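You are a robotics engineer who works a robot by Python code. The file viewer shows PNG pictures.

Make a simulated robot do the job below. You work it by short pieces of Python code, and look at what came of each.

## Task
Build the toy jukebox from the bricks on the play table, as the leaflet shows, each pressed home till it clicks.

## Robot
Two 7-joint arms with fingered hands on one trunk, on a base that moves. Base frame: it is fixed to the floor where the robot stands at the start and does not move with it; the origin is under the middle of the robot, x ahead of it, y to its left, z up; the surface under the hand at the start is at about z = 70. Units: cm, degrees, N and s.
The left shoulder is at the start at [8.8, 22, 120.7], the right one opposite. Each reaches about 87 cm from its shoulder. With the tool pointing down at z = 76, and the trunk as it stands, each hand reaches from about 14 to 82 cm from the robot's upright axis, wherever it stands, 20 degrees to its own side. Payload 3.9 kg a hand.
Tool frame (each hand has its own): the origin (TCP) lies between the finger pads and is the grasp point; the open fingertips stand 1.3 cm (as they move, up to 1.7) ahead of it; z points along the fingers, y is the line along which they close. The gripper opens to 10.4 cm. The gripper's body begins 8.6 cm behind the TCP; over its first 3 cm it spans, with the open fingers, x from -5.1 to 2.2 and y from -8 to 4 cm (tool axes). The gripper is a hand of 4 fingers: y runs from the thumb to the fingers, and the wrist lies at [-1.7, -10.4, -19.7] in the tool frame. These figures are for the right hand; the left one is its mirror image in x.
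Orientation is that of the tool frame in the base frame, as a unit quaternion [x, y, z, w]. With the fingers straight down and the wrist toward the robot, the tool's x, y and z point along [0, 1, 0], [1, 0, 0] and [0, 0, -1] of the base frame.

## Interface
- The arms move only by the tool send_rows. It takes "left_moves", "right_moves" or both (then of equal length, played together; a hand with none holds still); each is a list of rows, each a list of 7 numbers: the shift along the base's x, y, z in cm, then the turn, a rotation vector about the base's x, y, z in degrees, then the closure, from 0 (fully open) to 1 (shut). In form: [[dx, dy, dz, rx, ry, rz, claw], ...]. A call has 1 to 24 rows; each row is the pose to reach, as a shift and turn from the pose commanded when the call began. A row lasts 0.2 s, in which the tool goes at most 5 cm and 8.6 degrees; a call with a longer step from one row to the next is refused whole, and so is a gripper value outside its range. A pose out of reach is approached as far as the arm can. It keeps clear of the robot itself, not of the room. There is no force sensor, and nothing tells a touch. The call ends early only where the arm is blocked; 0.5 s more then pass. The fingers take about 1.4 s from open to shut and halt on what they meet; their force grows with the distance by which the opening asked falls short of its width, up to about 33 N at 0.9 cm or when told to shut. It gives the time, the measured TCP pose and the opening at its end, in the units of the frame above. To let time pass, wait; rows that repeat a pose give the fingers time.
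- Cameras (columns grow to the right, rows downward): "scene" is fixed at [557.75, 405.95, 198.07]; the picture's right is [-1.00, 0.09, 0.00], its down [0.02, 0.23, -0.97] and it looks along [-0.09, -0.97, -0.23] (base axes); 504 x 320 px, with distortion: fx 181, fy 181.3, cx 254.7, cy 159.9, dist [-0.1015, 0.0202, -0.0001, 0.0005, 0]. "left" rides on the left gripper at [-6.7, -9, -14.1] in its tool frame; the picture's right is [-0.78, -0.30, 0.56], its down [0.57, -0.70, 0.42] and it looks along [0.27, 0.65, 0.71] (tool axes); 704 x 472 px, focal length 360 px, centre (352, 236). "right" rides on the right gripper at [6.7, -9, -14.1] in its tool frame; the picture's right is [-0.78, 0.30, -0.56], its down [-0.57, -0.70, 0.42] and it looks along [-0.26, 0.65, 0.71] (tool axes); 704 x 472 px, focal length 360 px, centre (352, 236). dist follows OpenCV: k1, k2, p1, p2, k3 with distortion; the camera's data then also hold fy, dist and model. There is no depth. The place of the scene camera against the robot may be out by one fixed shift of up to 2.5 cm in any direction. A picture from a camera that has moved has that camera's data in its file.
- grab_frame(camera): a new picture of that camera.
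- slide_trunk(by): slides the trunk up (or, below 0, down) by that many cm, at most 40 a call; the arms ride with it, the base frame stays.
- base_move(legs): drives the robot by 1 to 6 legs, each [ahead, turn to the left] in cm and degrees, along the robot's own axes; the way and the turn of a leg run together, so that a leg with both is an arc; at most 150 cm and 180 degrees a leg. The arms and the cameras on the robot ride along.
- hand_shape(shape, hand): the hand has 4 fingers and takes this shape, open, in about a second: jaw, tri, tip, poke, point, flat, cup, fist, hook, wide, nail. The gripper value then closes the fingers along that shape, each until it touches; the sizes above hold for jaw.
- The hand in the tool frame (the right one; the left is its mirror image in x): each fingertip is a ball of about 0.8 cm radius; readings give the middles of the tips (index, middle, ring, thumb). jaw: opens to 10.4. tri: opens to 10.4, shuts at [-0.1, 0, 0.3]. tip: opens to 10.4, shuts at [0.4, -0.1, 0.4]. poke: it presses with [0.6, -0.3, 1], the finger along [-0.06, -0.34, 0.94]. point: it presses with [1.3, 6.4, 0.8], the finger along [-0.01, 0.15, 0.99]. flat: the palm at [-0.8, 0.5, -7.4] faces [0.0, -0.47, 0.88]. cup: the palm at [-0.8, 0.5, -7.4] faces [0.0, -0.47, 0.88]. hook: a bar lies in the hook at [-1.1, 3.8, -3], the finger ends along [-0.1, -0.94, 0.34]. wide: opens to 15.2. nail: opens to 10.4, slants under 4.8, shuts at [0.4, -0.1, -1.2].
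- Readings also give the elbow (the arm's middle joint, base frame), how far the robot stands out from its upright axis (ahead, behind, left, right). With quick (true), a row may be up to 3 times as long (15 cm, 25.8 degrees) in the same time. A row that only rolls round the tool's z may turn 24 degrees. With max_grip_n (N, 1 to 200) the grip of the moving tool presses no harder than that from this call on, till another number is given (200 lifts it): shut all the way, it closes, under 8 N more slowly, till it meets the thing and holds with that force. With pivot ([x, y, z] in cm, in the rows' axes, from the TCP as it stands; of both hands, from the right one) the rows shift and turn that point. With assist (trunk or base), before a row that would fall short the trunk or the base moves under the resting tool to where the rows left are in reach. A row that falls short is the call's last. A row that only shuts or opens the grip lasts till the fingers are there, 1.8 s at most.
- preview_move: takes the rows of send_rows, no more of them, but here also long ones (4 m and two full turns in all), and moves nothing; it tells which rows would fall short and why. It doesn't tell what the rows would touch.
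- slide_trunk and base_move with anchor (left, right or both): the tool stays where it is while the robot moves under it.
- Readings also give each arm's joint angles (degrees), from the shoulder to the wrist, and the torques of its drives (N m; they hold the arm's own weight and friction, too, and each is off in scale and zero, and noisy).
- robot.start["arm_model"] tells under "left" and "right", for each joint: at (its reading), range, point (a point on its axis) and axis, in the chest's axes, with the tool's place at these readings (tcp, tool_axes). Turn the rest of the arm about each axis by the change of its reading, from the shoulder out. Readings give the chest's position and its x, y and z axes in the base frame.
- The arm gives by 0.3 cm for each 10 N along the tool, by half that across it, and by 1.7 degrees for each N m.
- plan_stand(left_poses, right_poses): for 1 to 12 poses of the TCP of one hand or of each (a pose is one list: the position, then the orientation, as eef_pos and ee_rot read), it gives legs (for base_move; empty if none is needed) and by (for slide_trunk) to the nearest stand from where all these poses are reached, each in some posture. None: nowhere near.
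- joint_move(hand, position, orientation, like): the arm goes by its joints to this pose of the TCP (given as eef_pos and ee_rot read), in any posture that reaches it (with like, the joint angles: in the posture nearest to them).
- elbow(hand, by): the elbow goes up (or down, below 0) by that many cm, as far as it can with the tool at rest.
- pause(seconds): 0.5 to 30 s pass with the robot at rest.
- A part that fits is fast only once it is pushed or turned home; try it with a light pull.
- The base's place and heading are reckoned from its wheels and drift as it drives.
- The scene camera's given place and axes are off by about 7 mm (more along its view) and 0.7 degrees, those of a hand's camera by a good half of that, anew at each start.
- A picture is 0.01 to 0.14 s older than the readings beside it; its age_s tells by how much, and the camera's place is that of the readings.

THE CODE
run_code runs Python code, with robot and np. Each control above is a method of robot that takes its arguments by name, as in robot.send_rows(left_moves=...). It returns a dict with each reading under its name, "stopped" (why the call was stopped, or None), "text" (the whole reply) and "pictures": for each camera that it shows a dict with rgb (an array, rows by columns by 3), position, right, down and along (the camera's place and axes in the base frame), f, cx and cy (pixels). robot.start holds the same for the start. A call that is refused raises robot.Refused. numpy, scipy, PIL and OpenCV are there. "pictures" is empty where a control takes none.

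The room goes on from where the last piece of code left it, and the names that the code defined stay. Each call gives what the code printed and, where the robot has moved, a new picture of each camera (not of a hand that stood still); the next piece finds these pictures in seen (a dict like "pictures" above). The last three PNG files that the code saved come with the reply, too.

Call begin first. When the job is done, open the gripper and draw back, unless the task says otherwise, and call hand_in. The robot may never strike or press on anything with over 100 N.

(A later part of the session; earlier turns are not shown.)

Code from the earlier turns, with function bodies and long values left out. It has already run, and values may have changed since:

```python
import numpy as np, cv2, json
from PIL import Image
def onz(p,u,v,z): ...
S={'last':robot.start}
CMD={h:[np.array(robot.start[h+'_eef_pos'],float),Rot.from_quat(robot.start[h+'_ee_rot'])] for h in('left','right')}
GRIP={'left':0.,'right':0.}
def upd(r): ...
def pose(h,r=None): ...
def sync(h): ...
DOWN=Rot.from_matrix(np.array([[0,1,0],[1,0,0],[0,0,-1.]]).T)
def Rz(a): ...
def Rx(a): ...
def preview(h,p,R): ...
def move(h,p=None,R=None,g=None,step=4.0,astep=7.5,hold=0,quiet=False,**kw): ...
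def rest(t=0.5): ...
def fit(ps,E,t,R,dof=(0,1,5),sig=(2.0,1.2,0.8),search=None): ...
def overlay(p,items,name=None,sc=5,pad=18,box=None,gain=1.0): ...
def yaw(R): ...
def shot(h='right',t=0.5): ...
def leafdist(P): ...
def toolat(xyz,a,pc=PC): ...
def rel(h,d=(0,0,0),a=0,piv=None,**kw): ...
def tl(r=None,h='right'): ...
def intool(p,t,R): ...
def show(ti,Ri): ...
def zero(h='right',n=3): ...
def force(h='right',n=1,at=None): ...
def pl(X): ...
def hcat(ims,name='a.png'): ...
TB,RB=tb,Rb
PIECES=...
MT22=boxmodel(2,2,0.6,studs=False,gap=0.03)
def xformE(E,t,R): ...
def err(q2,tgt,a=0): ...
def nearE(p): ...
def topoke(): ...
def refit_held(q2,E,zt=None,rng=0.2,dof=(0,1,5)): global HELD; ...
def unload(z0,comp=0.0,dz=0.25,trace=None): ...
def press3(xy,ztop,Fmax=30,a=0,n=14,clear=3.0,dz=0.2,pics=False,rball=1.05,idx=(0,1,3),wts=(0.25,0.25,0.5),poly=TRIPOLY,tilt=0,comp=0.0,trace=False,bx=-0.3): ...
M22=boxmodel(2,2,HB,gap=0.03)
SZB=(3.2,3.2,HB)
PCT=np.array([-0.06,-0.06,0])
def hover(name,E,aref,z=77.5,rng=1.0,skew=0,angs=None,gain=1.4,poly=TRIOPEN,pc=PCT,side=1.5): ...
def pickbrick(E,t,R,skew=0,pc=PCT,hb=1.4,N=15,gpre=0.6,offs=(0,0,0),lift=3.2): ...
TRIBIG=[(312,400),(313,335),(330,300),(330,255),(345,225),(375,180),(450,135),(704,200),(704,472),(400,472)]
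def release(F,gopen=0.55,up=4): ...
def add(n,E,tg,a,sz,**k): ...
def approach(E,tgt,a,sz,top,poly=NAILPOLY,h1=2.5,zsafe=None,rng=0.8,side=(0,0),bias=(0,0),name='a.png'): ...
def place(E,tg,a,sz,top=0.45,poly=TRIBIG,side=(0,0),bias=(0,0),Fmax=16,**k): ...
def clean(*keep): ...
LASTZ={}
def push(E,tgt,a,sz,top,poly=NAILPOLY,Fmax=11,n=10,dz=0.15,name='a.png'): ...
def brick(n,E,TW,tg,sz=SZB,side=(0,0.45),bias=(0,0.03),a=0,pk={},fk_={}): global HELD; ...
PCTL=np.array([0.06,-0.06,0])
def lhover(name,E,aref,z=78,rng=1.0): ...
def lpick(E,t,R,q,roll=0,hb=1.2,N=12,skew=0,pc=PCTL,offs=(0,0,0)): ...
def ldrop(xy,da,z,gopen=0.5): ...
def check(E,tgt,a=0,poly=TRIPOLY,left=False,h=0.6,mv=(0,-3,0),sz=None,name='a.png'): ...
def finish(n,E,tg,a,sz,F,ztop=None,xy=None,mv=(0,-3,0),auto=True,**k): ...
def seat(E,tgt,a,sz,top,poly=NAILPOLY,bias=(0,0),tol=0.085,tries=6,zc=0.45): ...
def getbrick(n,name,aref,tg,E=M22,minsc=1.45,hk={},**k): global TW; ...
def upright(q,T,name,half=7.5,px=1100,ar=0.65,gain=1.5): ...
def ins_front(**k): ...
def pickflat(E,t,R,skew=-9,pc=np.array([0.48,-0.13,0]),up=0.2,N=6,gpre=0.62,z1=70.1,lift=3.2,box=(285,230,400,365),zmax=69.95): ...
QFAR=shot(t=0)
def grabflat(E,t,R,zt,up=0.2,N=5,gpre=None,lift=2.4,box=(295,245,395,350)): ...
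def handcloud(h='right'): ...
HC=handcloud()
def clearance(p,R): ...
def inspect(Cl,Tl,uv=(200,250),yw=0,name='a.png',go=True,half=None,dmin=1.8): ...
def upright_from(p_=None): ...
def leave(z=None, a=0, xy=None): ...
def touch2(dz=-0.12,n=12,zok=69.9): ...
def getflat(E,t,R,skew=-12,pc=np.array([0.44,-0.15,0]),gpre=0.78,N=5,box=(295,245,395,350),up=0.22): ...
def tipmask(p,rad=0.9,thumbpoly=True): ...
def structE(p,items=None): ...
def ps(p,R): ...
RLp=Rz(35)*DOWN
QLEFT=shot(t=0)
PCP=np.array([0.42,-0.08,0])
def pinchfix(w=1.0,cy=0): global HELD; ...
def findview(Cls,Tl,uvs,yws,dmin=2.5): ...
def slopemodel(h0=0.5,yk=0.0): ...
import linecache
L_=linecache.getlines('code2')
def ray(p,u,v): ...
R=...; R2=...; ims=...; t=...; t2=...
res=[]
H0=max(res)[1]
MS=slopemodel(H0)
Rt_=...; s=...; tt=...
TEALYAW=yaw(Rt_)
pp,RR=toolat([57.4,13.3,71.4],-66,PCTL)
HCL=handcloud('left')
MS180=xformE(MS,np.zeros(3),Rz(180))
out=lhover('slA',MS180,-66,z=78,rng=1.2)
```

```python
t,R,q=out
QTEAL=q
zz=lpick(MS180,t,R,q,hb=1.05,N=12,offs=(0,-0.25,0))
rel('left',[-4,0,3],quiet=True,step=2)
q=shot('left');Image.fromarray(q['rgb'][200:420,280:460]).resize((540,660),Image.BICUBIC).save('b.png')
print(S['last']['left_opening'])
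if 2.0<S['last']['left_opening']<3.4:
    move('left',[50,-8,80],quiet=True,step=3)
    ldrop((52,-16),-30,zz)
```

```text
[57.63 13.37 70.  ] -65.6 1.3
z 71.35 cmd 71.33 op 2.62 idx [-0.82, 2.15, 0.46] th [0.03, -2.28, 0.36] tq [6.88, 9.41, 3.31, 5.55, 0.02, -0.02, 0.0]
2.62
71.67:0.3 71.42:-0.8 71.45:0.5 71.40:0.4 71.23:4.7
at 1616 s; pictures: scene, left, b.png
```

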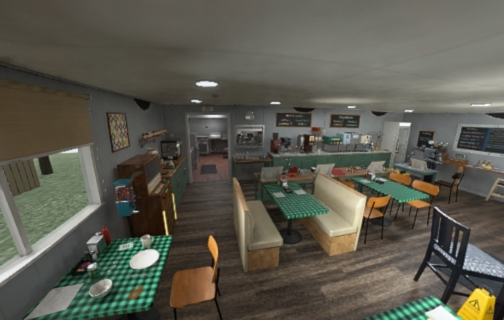

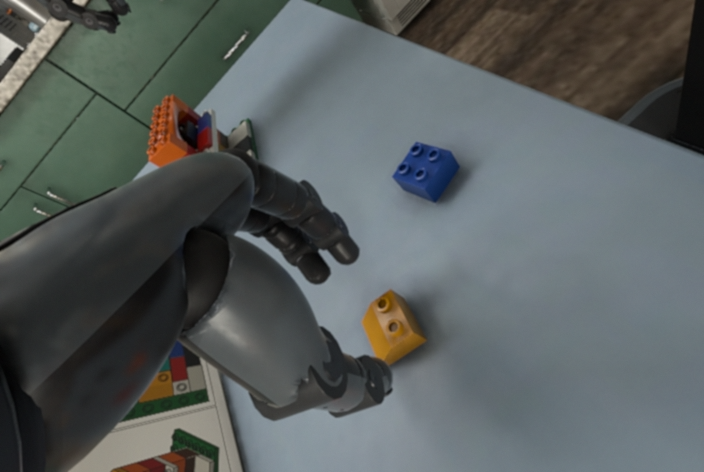

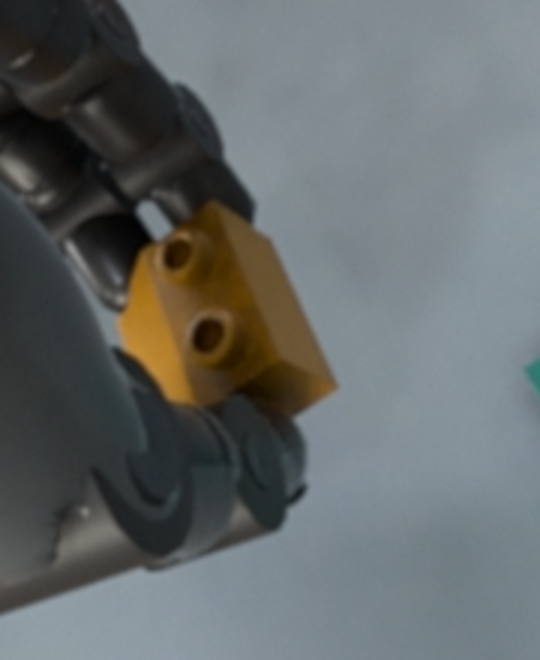

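```python
q=shot('left',0);t,R,s=fit(q,MS,[52,-16,70],Rz(84),search=(0.8,0.15,[-8,-4,0,4,8]),sig=(1.5,1.0));print(t,yaw(R),s);PIECES['slA']=t[:2].copy();SLAYAW=yaw(R)
t,R,s=fit(QTEAL,MT22,[*PIECES['teal'],70],Rz(TEALYAW),search=(0.8,0.15,[-4,0,4]),sig=(1.5,1.0));print('teal',t,yaw(R),s)
rel('left',[0,0,4],quiet=True)
r=upd(robot.hand_shape(shape='nail',hand='left'));GRIP['left']=0
move('left',g=0.56,quiet=True,hold=4,max_grip_n=200);print(S['last']['left_fingertips'],S['last']['left_opening'])
PCLN=np.array([-0.48,-0.1,0])
for a in(yaw(R)+9,yaw(R)+9-90):
    pp,RR=toolat([t[0],t[1],69.7],a,PCLN);print(a,preview('left',pp,RR)[:160])
aT=yaw(R)+9-90
pp,RR=toolat([t[0],t[1],76],aT,PCLN)
move('left',pp+[0,0,4],RR,quiet=True);move('left',pp,RR,quiet=True)
q=shot('left');t,R,s=fit(q,MT22,t,Rz(aT-9),search=(0.6,0.15,[-4,0,4]),sig=(1.5,1.0));print('teal',t,yaw(R),s,S['last']['left_joint angles']);overlay(q,[(MT22,t,R)],'a.png',sc=4)
```

```text
[ 52.19 -16.13  70.  ] 86.8715253491761 1.5258896891545395
teal [48.08 13.3  70.  ] 27.142407588903506 1.3010332919440868
[[-1.0, 2.95, -1.26], [1.04, -0.39, -4.66], [3.0, -0.68, -5.43], [-0.03, -3.18, -1.23]] 4.51
36.14240758890351 every row is in reach
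left fingertips at the last pose, as now bent (base frame): [[50.8, 14.7, 70.9], [46.9, 14.4, 74.3], [45.5, 15.8, 75.1], [45.2, 11.9, 71.0
-53.85759241109649 every row is in reach
left fingertips at the last pose, as now bent (base frame): [[49.4, 10.6, 70.9], [49.1, 14.5, 74.3], [50.5, 15.9, 75.1], [46.6, 16.1, 71.0
teal [48.15 13.26 70.  ] -62.2521442895913 1.5793561331779982 [-19.9, 38.3, 8.4, 119.4, 70.2, -76.9, -55.1]
at 1623 s; pictures: scene, left, a.png
```

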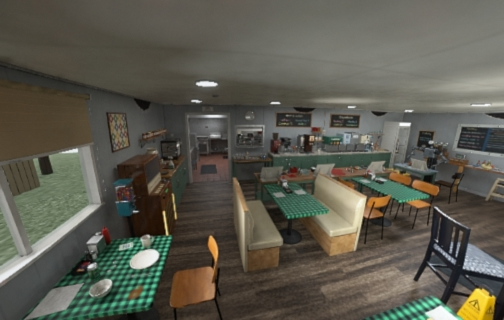

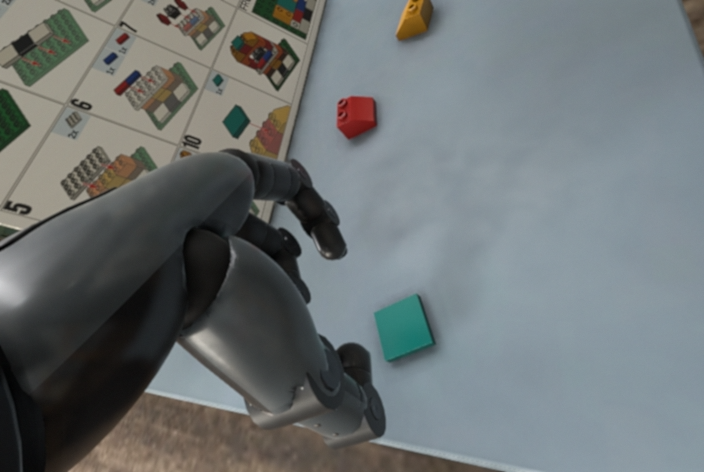

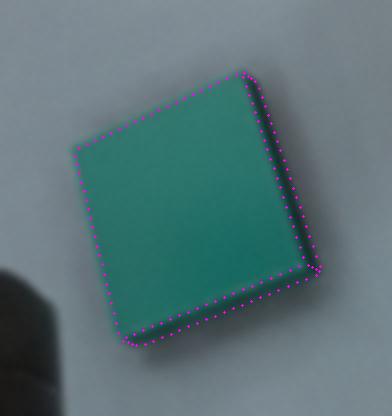

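```python
pp,RR=toolat([t[0],t[1],71.0],yaw(R)+9,PCLN);off=q['ftool'][0]-CMD['left'][0]
move('left',pp-off+[0,0,2],RR,quiet=True,step=2);move('left',pp-off,RR,quiet=True,step=1)
q=shot('left');t,R,s=fit(q,MT22,t,R,search=(0.3,0.1,[0]),sig=(1.5,1.0));print(t,yaw(R),s,show(*intool(q,t,R)))
pp,RR=toolat([t[0],t[1],70.35],yaw(R)+9,PCLN);move('left',CMD['left'][0]+pp-q['ftool'][0],RR,quiet=True,hold=1);rel('left',[0,0,-0.15],quiet=True,hold=1)
zero('left',2)
for k in range(10):
    rel('left',[0,0,-0.12],quiet=True,hold=1);F=force('left');z=pose('left')[0][2];print('%.2f:%.1f'%(z,F[2]),end=' ')
    if F[2]>4.5 or (F[2]>2.2 and z<69.9): break
print()
if z<69.95:
    rel('left',[0,0,0.3],quiet=True,hold=2);zz=pose('left')[0][2]
    move('left',g=0.63,quiet=True,hold=2);move('left',g=1.0,max_grip_n=5,quiet=True);rest(1.0);rest(0.6);print(tl(h='left'))
    rel('left',[0,0,3.2],step=0.8,quiet=True);rest(0.5);print(tl(h='left'))
q=shot('left',0);Image.fromarray(q['rgb'][200:420,280:460]).resize((540,660),Image.BICUBIC).save('b.png')
```

```text
[48.21 13.26 70.  ] -62.84031350094874 1.3637675057933702 pos [-0.45 -0.06  0.94] rot(hand axes fwd,left,up) [-0.   -0.12 -9.22]
70.33:-1.5 70.08:0.1 69.94:0.3 69.73:-0.8 69.75:-0.7 69.71:1.9 69.53:3.5 
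z 69.98 cmd 69.75 op 2.51 idx [-0.87, 1.85, -1.22] th [0.04, -2.32, -1.31] tq [2.84, 7.76, 1.98, 4.37, 0.09, 0.12, -0.13]
z 72.96 cmd 72.95 op 2.47 idx [-0.87, 1.85, -1.22] th [0.04, -2.32, -1.31] tq [3.6, 8.48, 2.61, 4.79, -0.04, 0.15, -0.01]
at 1637 s; pictures: scene, left, b.png
```

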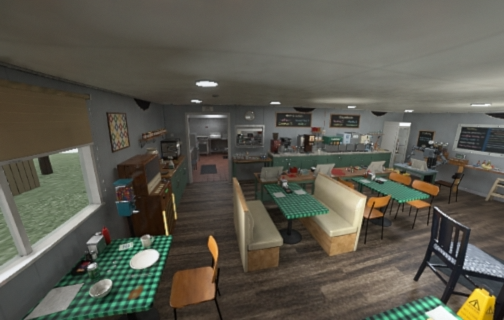

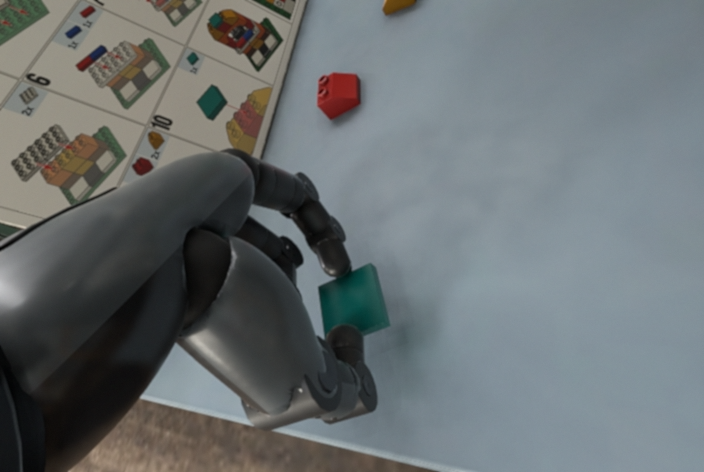

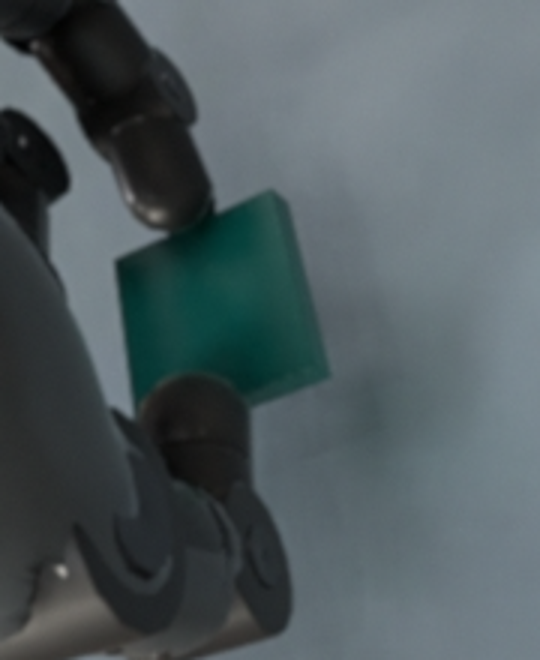

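```python
rel('left',[0,0,2],quiet=True)
ldrop((46.5,-3),18,zz,gopen=0.56)
q=shot('left');t,R,s=fit(q,MT22,[46.2,-3.2,70],Rz(-45),search=(1.0,0.15,[-6,-3,0,3,6]),sig=(1.5,1.0));print('teal',t,yaw(R),s);overlay(q,[(MT22,t,R)],'a.png',sc=4)
PIECES['teal']=t[:2].copy();TEALYAW=yaw(R)+90
move('left',[46,5,92],quiet=True)
move('left',[42,32,103],RLp)
```

```text
69.98:-1.0 70.14:0.8 69.89:4.7 
teal [46.15 -3.55 70.  ] -45.55510941052406 1.6294783762475302
['left hand out of reach, approached as far as the arm can: row 3 (row 3: joint 3, 4 at its end (1 is at the shoulder); short by 1.1 cm and 0.0 degrees)']
STOPPED None at [46.4   1.4  84.14]
['left hand out of reach, approached as far as the arm can: row 1 (row 1: joint 3, 4 at its end (1 is at the shoulder); short by 3.4 cm and 7.0 degrees)']
STOPPED None at [46.44  1.5  84.03]
at 1652 s; pictures: scene, left, a.png
```

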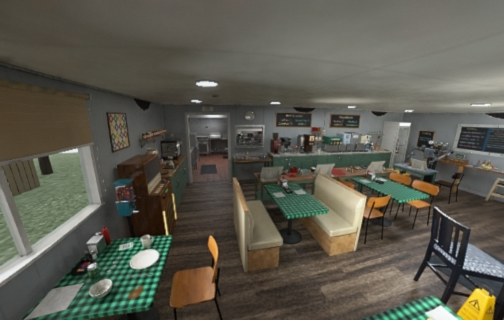

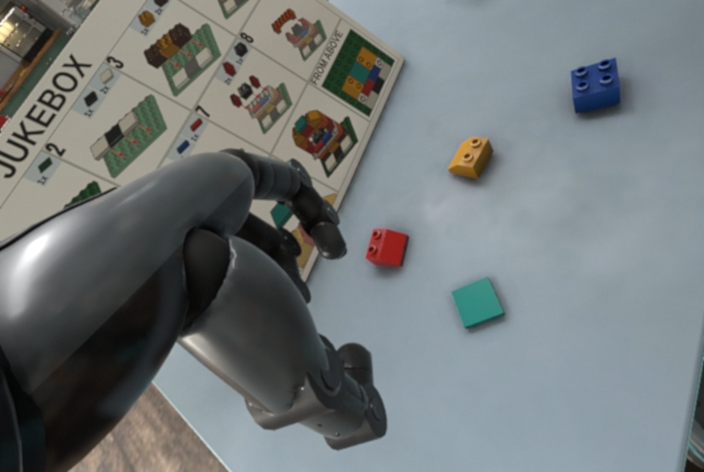

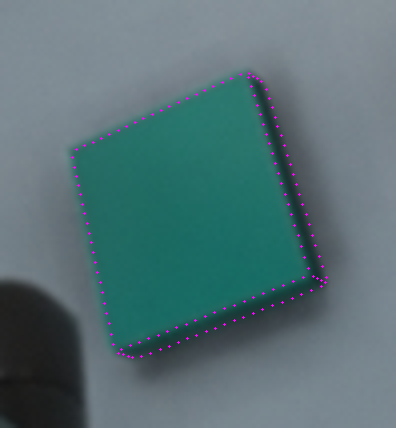

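```python
sync('left')
print(preview('left',np.array([54,14,86.]),Rz(-20)*DOWN)[:200])
r=move('left',[54,14,86],Rz(-20)*DOWN)
if not r.get('fail'): r=move('left',[54,22,100],Rz(10)*DOWN)
if not r.get('fail'): r=move('left',[44,33,103],RLp)
print(S['last']['left_elbow'],S['last']['left_joint angles'])
```

```text
every row is in reach
left fingertips at the last pose, as now bent (base frame): [[56.3, 12.1, 87.2], [53.9, 15.2, 90.6], [54.2, 17.1, 91.4], [50.8, 15.1, 87.3]]
left at [54.02 14.17 85.98] err [ 0.02  0.17 -0.02] rot err [-0.28 -0.2   0.21] open 4.59 t 1653.4
left at [53.87 21.96 99.9 ] err [-0.13 -0.04 -0.1 ] rot err [0.16 0.01 0.14] open 4.59 t 1655.0
['left hand out of reach, approached as far as the arm can: row 4 (row 4: joint 2 at its end (1 is at the shoulder); short by 2.3 cm and 4.0 degrees)']
STOPPED None at [ 45.29  31.25 102.44]
[2.12, 18.83, 129.23] [77.7, 146.6, -94.8, 140.1, 74.1, -42.8, 47.1]
at 1657 s; pictures: scene, left
```

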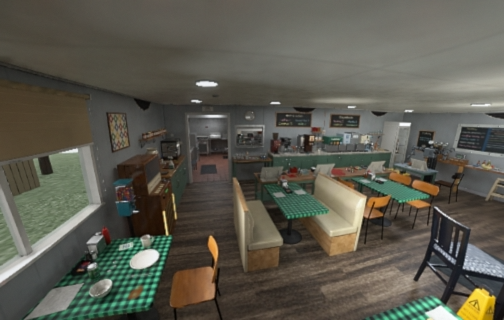

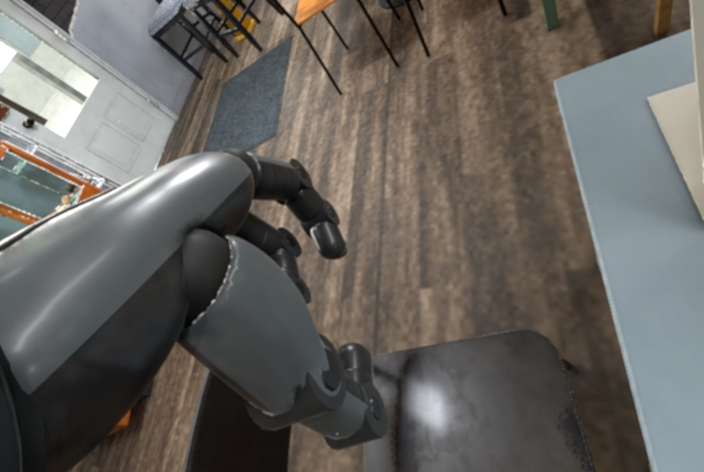

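```python
r=upd(robot.slide_trunk(by=6));sync('right');sync('left');print(r['right_eef_pos'],r['chest position'])
move('right',g=0.5,quiet=True,hold=2,max_grip_n=200)
pp,RR=toolat([52.2,-16.1,71.4],87,PCT);print(preview('right',pp,RR)[:200])
move('right',[55,-30,88],Rz(45)*DOWN,quiet=True)
TW=hover('slA',MS,87,z=77.5,skew=0,angs=list(range(-8,9,4)),rng=1.0,gain=1.3)
```

```text
[57.08, -56.04, 92.91] [13.57, -24.37, 123.42]
every row is in reach
right fingertips at the last pose, as now bent (base frame): [[51.2, -12.7, 71.1], [53.3, -12.7, 71.1], [55.0, -16.9, 76.9], [51.9, -19.5, 71.2]]
slA [ 52.16 -16.36  70.  ] 86.4 1.58 [9.5, 19.6, -45.7, 108.2, 38.9, -67.4, -31.1]
at 1666 s; pictures: scene, right, left, a.png
```

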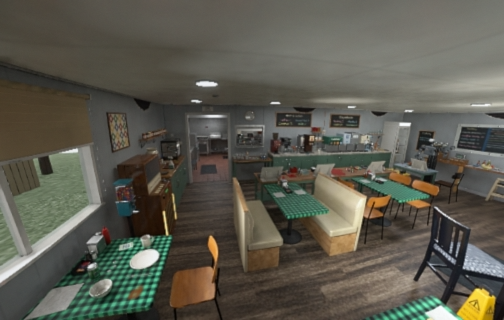

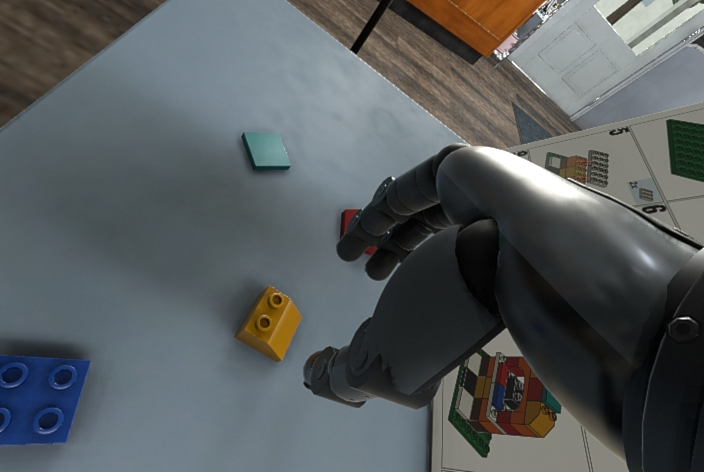

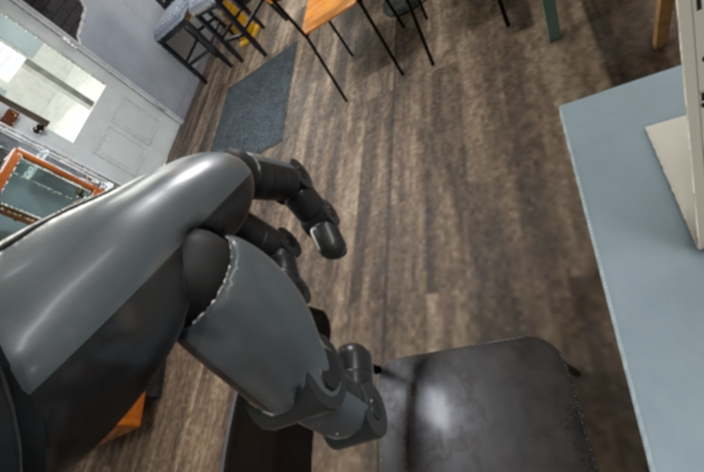

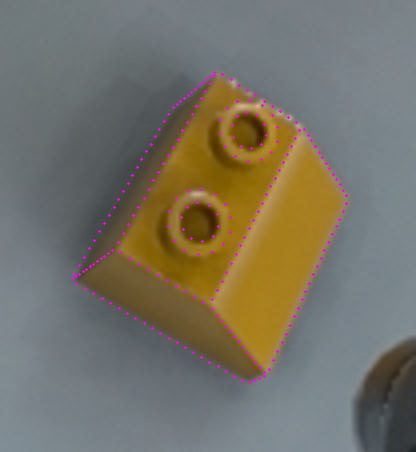

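```python
HELD=pickbrick(MS,*TW,hb=1.05,N=15,offs=(0,0.2,0))
pinchfix(0.6)
tg=(0,-3.2,8.88);FOCUS=(np.array(tg),9);ZSAFE=86
rel('right',[0,0,4],quiet=True,step=2)
q2=approach(MS,tg,0,SZB,0.45,poly=TRIBIG)
```

```text
in tool pos [-0.33 -0.    1.91] rot(hand axes fwd,left,up) [ 0.07 -0.14 -0.64] 1.27
before pos [-0.23 -0.09  1.5 ] rot(hand axes fwd,left,up) [ 0.01 -0.07  0.18] 1.36
closed 2.78 [0.84, 2.13, 0.4] [-0.04, -2.16, 0.16]
gripped pos [-0.25 -0.12  1.51] rot(hand axes fwd,left,up) [ 0.01 -0.07 -0.31] 1.34
lifted pos [-0.25 -0.13  1.51] rot(hand axes fwd,left,up) [ 0.01 -0.07 -0.62] 1.58 2.78
6dof   pos [-0.39  0.08  1.74] rot(hand axes fwd,left,up) [-1.35 -0.73 -0.03] 1.64
pinch [-0.08 -0.    0.26] dz 0.13 pos [-0.31 -0.05  1.64] rot(hand axes fwd,left,up) [ 0.01 -0.07 -0.62]
  plate d [0.07 0.14 0.11] 0.22 score 1.66 held pos [-0.3  -0.06  1.64] rot(hand axes fwd,left,up) [ 0.01 -0.07 -0.15] 1.73
err [-0.4  -0.1   2.91] [0.01 0.24 0.54] [-20.3, 13.9, -8.6, 126.5, -2.8, -70.4, 23.5]
err [ 0.04 -0.01  1.09] [-0.02 -0.22  0.03] 1.66
at 1681 s; pictures: scene, right, b.png, a.png
```

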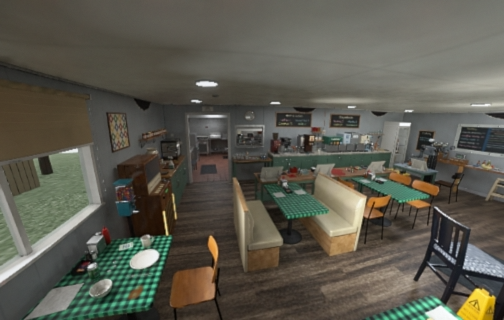

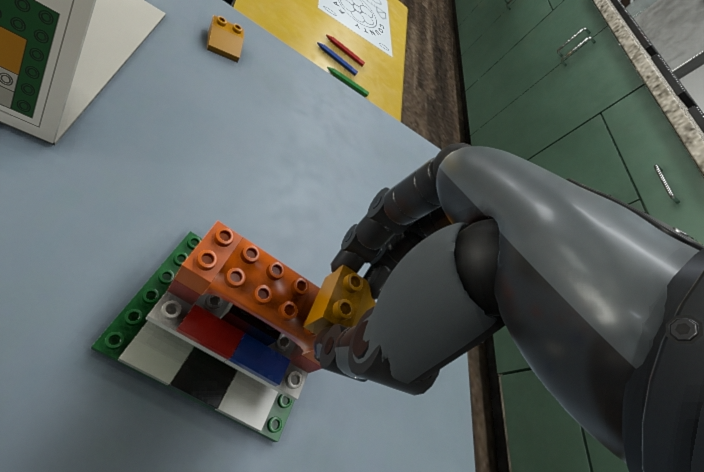

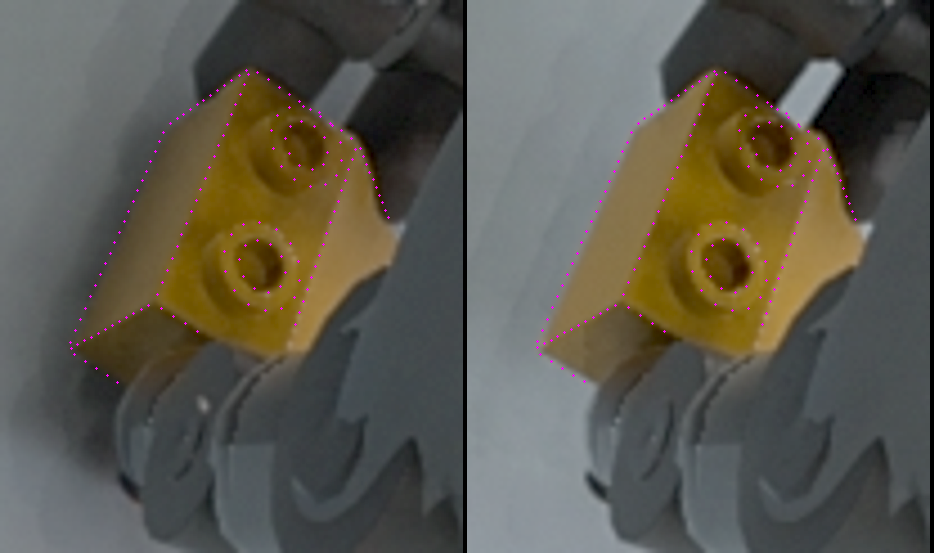

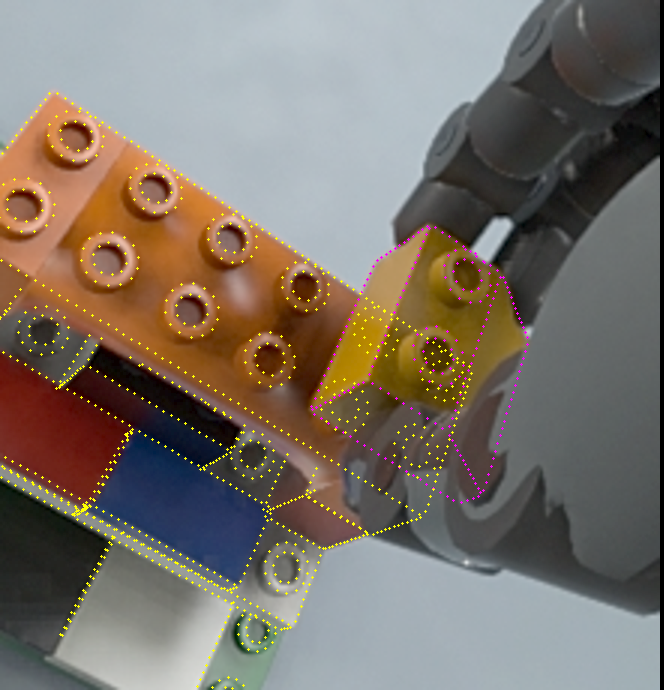

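```python
q2,em,F=seat(MS,tg,0,SZB,0.45,poly=TRIBIG)
if np.abs(em).max()<0.11:
    q2,F=push(MS,tg,0,SZB,0.45,poly=TRIBIG,Fmax=18,dz=0.15,n=12)
    qq=q2.copy();tipmask(qq);e,ea,t,R=err(q2,tg,0);t3,R3,s=fit(qq,MS,t,R,dof=range(6),sig=(1.0,0.8));print(pl(t3)-tg,(RB.inv()*R3).as_rotvec(degrees=True),s,q2['tips'])
```

```text
touch: pred [ 0.04 -0.05  0.22] seen [ 0.05 -0.05] yaw -0.3 F 2.9 sc 1.68/1.70
6N (+0.06,-0.05,0.16) z0.27 | 7N (+0.08,-0.05,0.14) z0.27 | 9N (+0.10,-0.03,0.09) z0.21 | 8N (+0.12,-0.03,-0.14) z0.03 | 9N (+0.10,-0.02,-0.14) z-0.00 | 11N (+0.11,-0.01,-0.20) z-0.01 | 12N (+0.11,-0.01,-0.23) z-0.01 | 15N (+0.11,-0.02,-0.26) z-0.02 | 18N (+0.14,-0.02,-0.30) z-0.00 | op 2.8
[ 0.17 -0.1  -0.23] [ 0.07 -0.6   0.52] 1.6261027889154247 [[0.87, 1.94, 0.28], [-1.12, 2.03, 0.22], [-2.98, -0.39, -6.44], [-0.03, -2.29, 0.22]]
at 1691 s; pictures: scene, right, a.png
```

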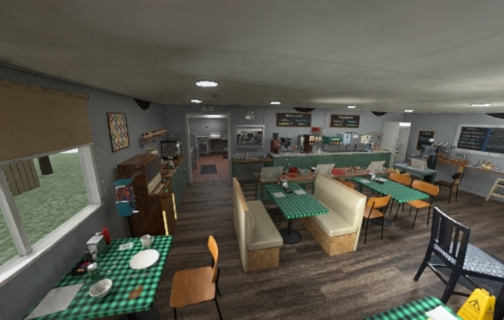

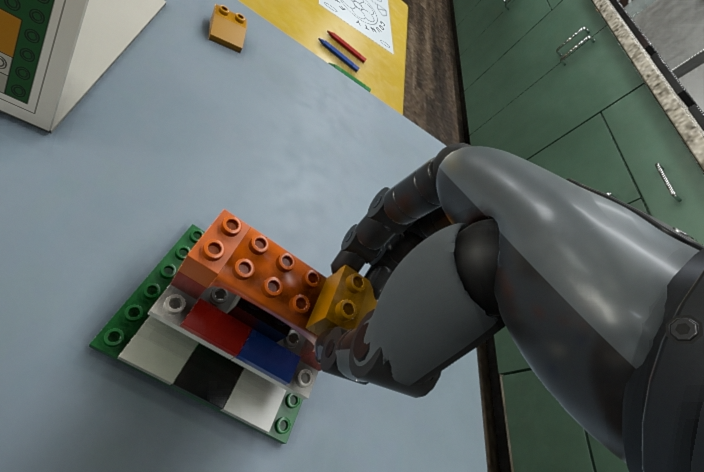

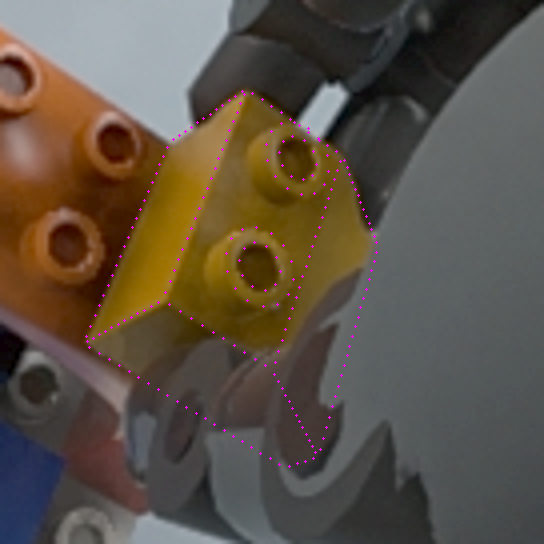

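```python
release(F,gopen=0.55,up=4)
move('right',g=0.96,quiet=True,hold=2,max_grip_n=200)
add('slR',MS,tg,0,SZB,boxes=[((0,0.8,0),(3.2,1.6,1.92)),((0,-0.8,0),(3.2,1.6,0.72)),((0,-0.3,0),(3.2,0.8,1.4))])
ZSAFE=87
q=inspect((-20,-5,12.5),(-1.6,-2.5,8.8),(120,330),20,half=4.5)
```

```text
[ 56.59 -55.75  85.87] z [ 0.91 -0.09 -0.4 ] minz 78.8 model 4.0 leaf 29.1 every row is in reach
at 1701 s; pictures: scene, right, a.png
```

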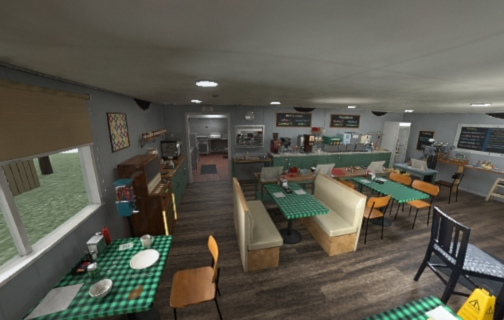

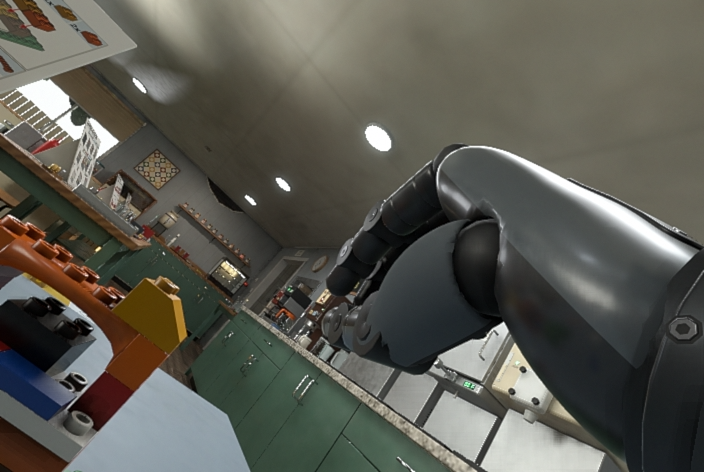

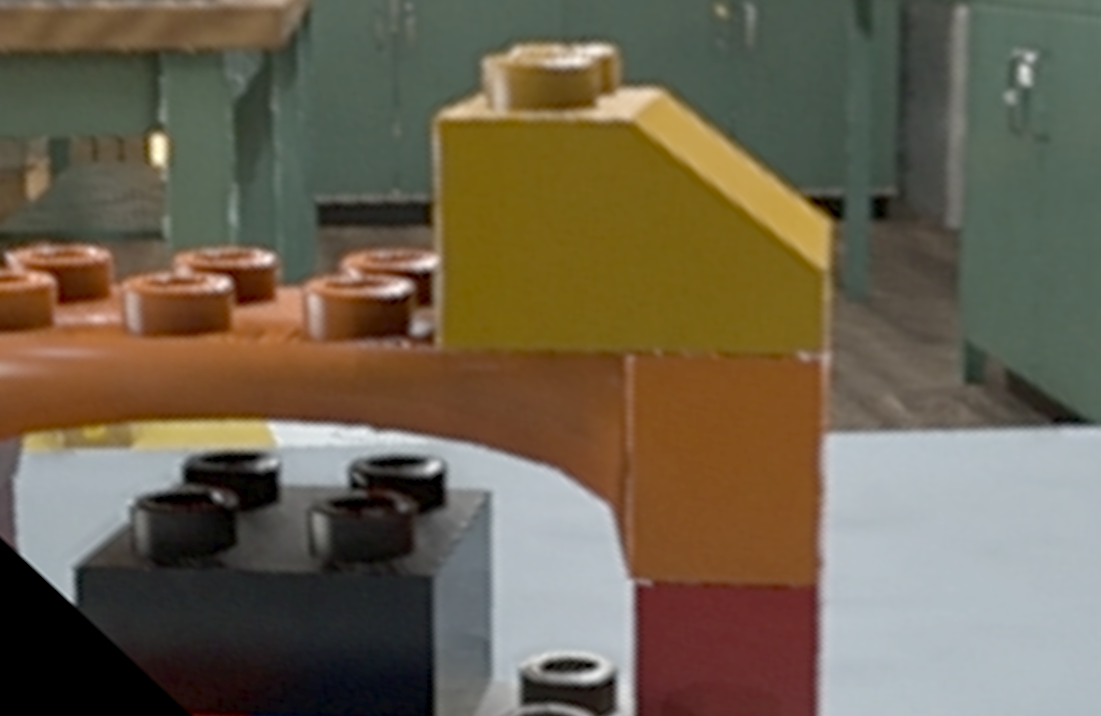

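```python
leave(xy=(62,-60),a=30)
move('right',g=0.5,quiet=True,hold=2,max_grip_n=200)
for a in(60,-30):
    pp,RR=toolat([66.8,-64.3,71.8],a,PCT);print(a,clearance(pp,RR),preview('right',pp,RR)[:100])
TW=hover('red22',M22,60,z=77.5,skew=0,angs=list(range(-16,17,4)),rng=1.4,gain=1.3)
```

```text
60 (np.float64(6.706266065985796), np.float64(70.5)) every row is in reach
right fingertips at the last pose, as now bent (base frame): [[67.5, -60.8, 71
-30 (np.float64(2.5799999999999974), np.float64(70.5)) every row is in reach
right fingertips at the last pose, as now bent (base frame): [[70.2, -65.0, 71
red22 [ 66.7  -64.01  70.  ] 59.2 1.78 [11.2, 68.5, -26.5, 78.0, 108.3, -53.2, -70.0]
at 1710 s; pictures: scene, right, a.png
```

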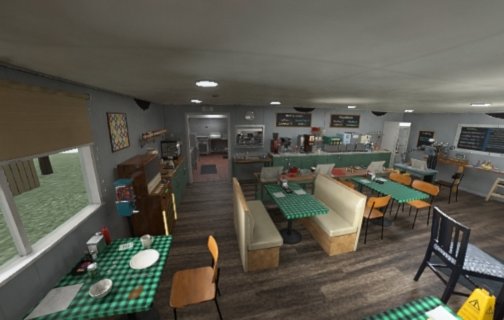

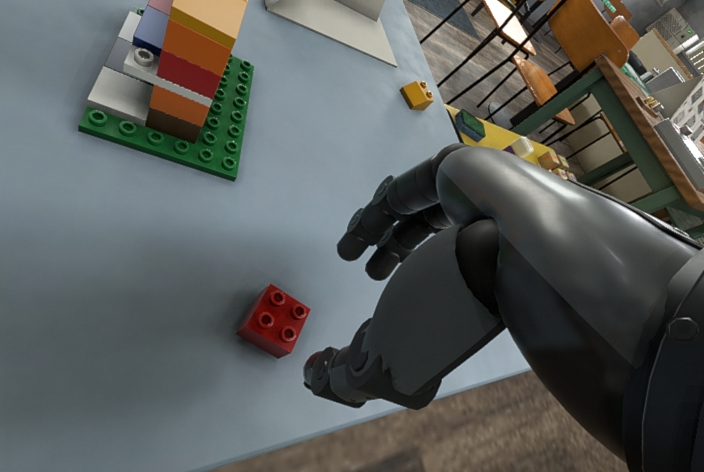

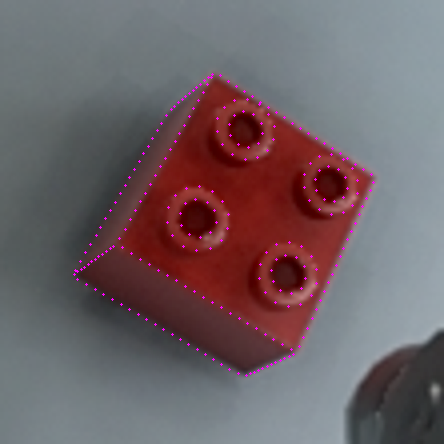

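```python
HELD=pickbrick(M22,*TW,hb=1.3,N=15)
pinchfix(0.5)
tg=(0,0,8.88);FOCUS=(np.array(tg),9.5)
q2=approach(M22,tg,0,SZB,0.45,poly=TRIBIG,side=(0,0.45),bias=(0,0.04))
```

```text
in tool pos [0.03 0.14 2.2 ] rot(hand axes fwd,left,up) [ 0.21 -0.05 -0.26] 1.51
before pos [-0.04  0.09  1.57] rot(hand axes fwd,left,up) [ 0.17 -0.02 -0.85] 1.49
closed 2.56 [0.97, 1.99, 0.42] [0.03, -2.24, 0.36]
gripped pos [-0.08 -0.11  1.57] rot(hand axes fwd,left,up) [ 0.17 -0.02 -0.63] 1.44
lifted pos [-0.06 -0.11  1.57] rot(hand axes fwd,left,up) [ 0.17 -0.02 -1.78] 1.64 2.52
6dof   pos [-0.11 -0.02  1.65] rot(hand axes fwd,left,up) [-0.31 -1.18 -1.64] 1.67
pinch [-0.03 -0.09  0.36] dz 0.02 pos [-0.06 -0.1   1.59] rot(hand axes fwd,left,up) [ 0.17 -0.02 -1.78]
  plate d [-0.02 -0.05  0.01] 0.18 score 1.62 held pos [-0.07 -0.14  1.59] rot(hand axes fwd,left,up) [ 0.17 -0.02 -1.72] 1.65
err [-0.13  0.5   3.11] [-0.16  0.15  0.1 ] [-7.2, 60.4, -34.8, 128.3, 5.5, -64.9, 70.4]
err [0.08 0.4  1.04] [-0.16  0.27 -0.08] 1.64
err [-0.05  0.09  0.86] [ 0.46 -0.3   0.23] 1.63
at 1725 s; pictures: scene, right, b.png, a.png
```

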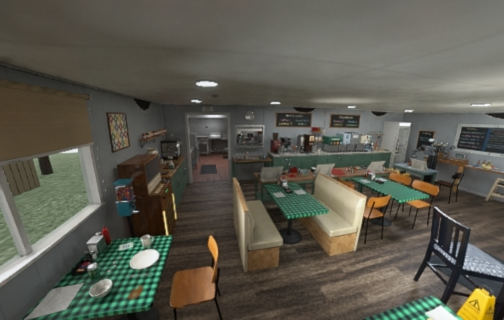

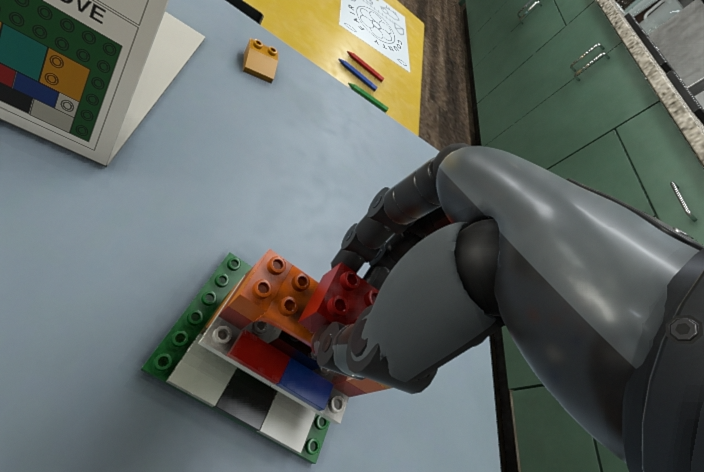

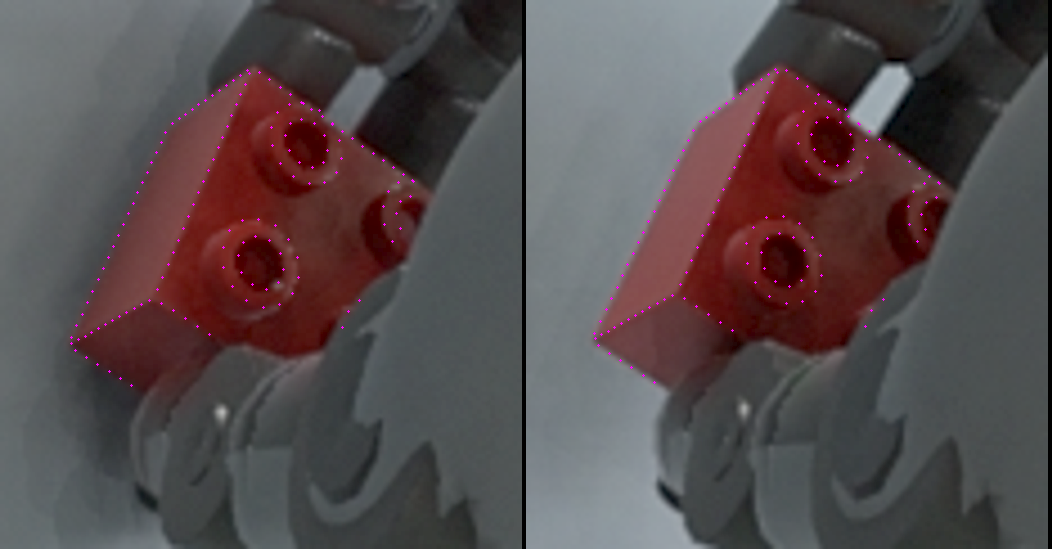

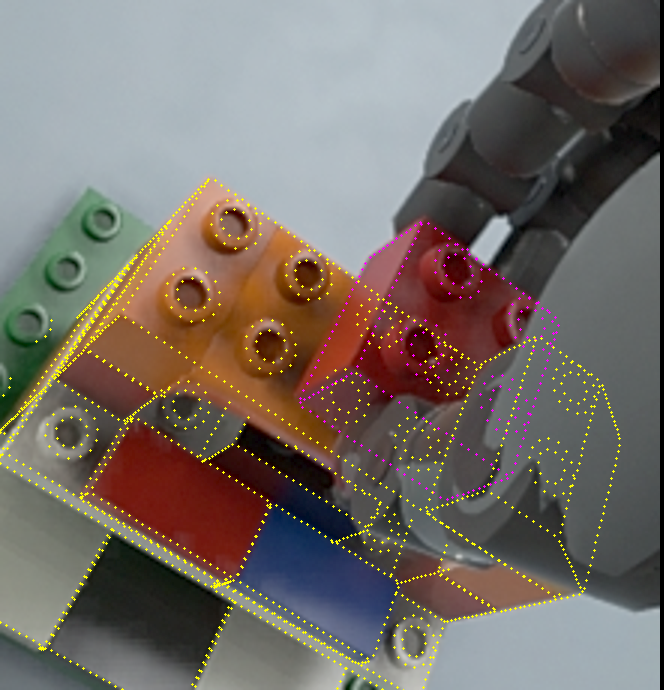

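```python
q2,em,F=seat(M22,tg,0,SZB,0.45,poly=TRIBIG,bias=(0,0.04))
if np.abs(em).max()<0.11:
    q2,F=push(M22,tg,0,SZB,0.45,poly=TRIBIG,Fmax=17,dz=0.15,name='b.png',n=12)
    if LASTZ['z']<0.3:
        finish('red22',M22,tg,0,SZB,F,auto=False,mv=(0,-2,0),Fmax=27,bx=-0.2);clean('c.png')
```

```text
touch: pred [0.04 0.11 0.46] seen [0.09 0.14] yaw -0.4 F 3.2 sc 1.63/1.59
held pos [-0.06 -0.12  1.59] rot(hand axes fwd,left,up) [ 0.17 -0.02 -2.13] 1.59
touch: pred [0.08 0.05 0.4 ] seen [0.13 0.03] yaw -0.3 F 4.0 sc 1.63/1.56
held pos [-0.07 -0.1   1.59] rot(hand axes fwd,left,up) [ 0.17 -0.02 -1.61] 1.56
touch: pred [-0.04  0.06  0.44] seen [-0.03  0.05] yaw 0.2 F 3.8 sc 1.60/1.49
5N (-0.00,+0.04,0.29) z0.29 | 6N (+0.00,+0.04,0.26) z0.27 | 10N (+0.01,+0.02,0.21) z0.27 | 12N (+0.02,+0.02,0.17) z0.24 | 12N (+0.03,+0.03,-0.05) z0.01 | 12N (+0.02,+0.03,-0.07) z-0.00 | 14N (+0.04,+0.02,-0.14) z-0.04 | 15N (+0.05,+0.02,-0.17) z-0.05 | 18N (+0.04,+0.02,-0.18) z-0.03 | op 2.62
-0N z+0.54 (-0.2,-0.0) | -0N z+0.24 (-0.1,-0.2) | 0N z+0.13 (-0.1,-0.1) | 3N z+0.10 (-0.1,-0.0) | 7N z+0.10 (-0.0,-0.0) | 7N z+0.02 (+0.0,-0.1) | 13N z-0.03 (+0.1,-0.1) | 17N z-0.01 (+0.0,-0.0) | 23N z-0.05 (+0.1,-0.0) | 25N z-0.03 (+0.1,-0.0) | 29N z-0.11 (+0.5,-0.0) | tips [[0.84, 2.25, 0.61], [-1.16, 0.99, 0.36], [-0.01, -1.01, 0.3]] plate moved [-0.05  0.11]
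over home -0.08 (1.54); corners FL FR BL BR [-0.11 -0.12 -0.17 -0.18] (1.56) struct 1.65 plate [ 60.52 -46.33] -6.9
at 1763 s; pictures: scene, right, c.png
```

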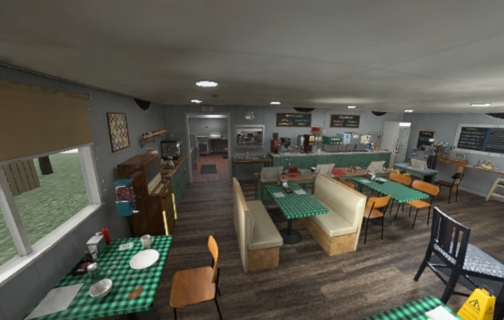

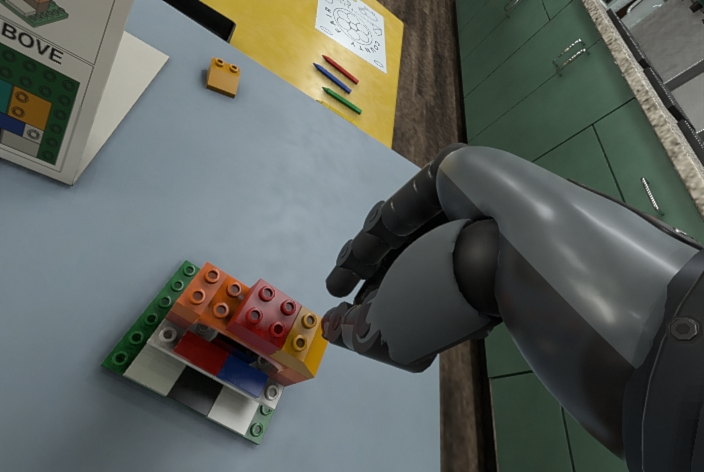

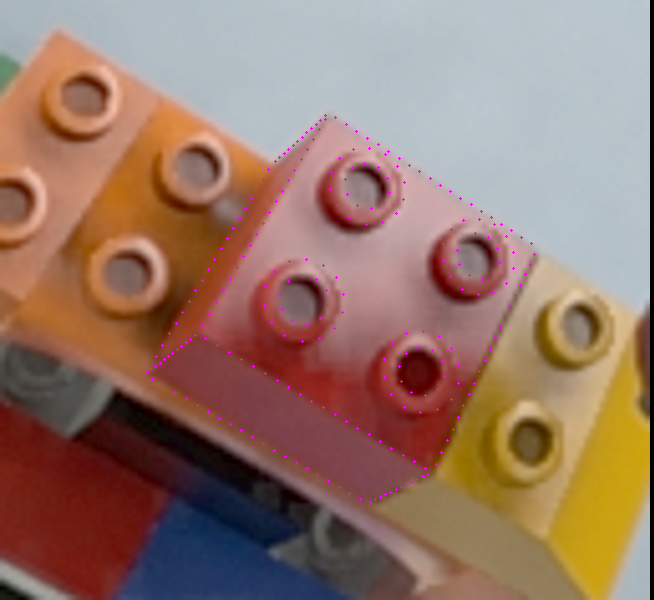

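```python
move('right',[66,-52,98],Rz(20)*DOWN,quiet=True)
r=upd(robot.slide_trunk(by=-9));sync('right');sync('left');print(r['right_eef_pos'],r['left_eef_pos'],r['chest position'])
tS=np.array([88.06,-34.03,70]);aS=111.8
def slpose(t,aS,roll,sk,pc,hb,dy,dz=0):
    RR=Rz(aS)*Rx(roll)*Rz(sk)*DOWN
    c=t+Rz(aS).apply([0,dy,hb+dz]);return c-RR.apply(pc+[0,0,0.35]),RR
for sk,pc in((0,PCT),(-14,PCP)):
    for roll in(0,-15,-25,-35,-45):
        pp,RR=slpose(tS,aS,roll,sk,pc,1.15,-0.3);P=RR.apply(HC)+pp
        print(sk,roll,'z',RR.apply([0,0,1]),'leaf %.1f model %.1f minz %.1f'%(leafdist(P),clearance(pp,RR)[0],P[:,2].min()),preview('right',pp,RR)[:190].split('\n')[0])
```

```text
[65.95, -52.07, 89.27] [45.38, 31.23, 99.59] [13.49, -24.41, 114.46]
0 0 z [ 0.  0. -1.] leaf 6.0 model 20.4 minz 70.2 right hand would fall short: row 10, 11, 12 (row 10: the arm is stretched; short by 1.6 cm and 4.0 degrees; no clear posture reaches the last pose from here; it does with the base 10.0 cm ah
0 -15 z [ 0.24  0.1  -0.97] leaf 4.5 model 17.2 minz 69.7 right hand would fall short: row 11, 12 (row 11: the arm is stretched; short by 1.1 cm and 3.0 degrees; the last pose is in reach with the trunk moved by -20.0 cm; with assist the robot look
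0 -25 z [ 0.39  0.16 -0.91] leaf 4.2 model 14.9 minz 69.5 right hand would fall short: row 12 (row 12: the arm is stretched; short by 1.8 cm and 5.0 degrees; the last pose is in reach with the trunk moved by -5.0 cm; with assist the robot looks for
0 -35 z [ 0.53  0.21 -0.82] leaf 4.3 model 13.2 minz 69.2 every row is in reach
0 -45 z [ 0.66  0.26 -0.71] leaf 4.3 model 10.6 minz 69.1 every row is in reach
-14 0 z [ 0.  0. -1.] leaf 7.0 model 18.9 minz 70.2 right hand would fall short: row 9, 10 (row 9: the arm is stretched; short by 2.8 cm and 6.0 degrees; no clear posture reaches the last pose from here; it does with the base 10.0 cm ahead an
-14 -15 z [ 0.24  0.1  -0.97] leaf 4.9 model 15.6 minz 69.7 right hand would fall short: row 10 (row 10: the arm is stretched; short by 2.7 cm and 6.0 degrees; the last pose is in reach with the trunk moved by -10.0 cm; with assist the robot looks fo
-14 -25 z [ 0.39  0.16 -0.91] leaf 4.1 model 13.2 minz 69.4 right hand would fall short: row 11 (row 11: the arm is stretched; short by 0.7 cm and 2.0 degrees; the last pose is in reach with the trunk moved by -5.0 cm; with assist the robot looks for
-14 -35 z [ 0.53  0.21 -0.82] leaf 3.9 model 11.4 minz 69.1 every row is in reach
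-14 -45 z [ 0.66  0.26 -0.71] leaf 3.9 model 8.9 minz 68.9 every row is in reach
at 1766 s; pictures: scene, right, left
```

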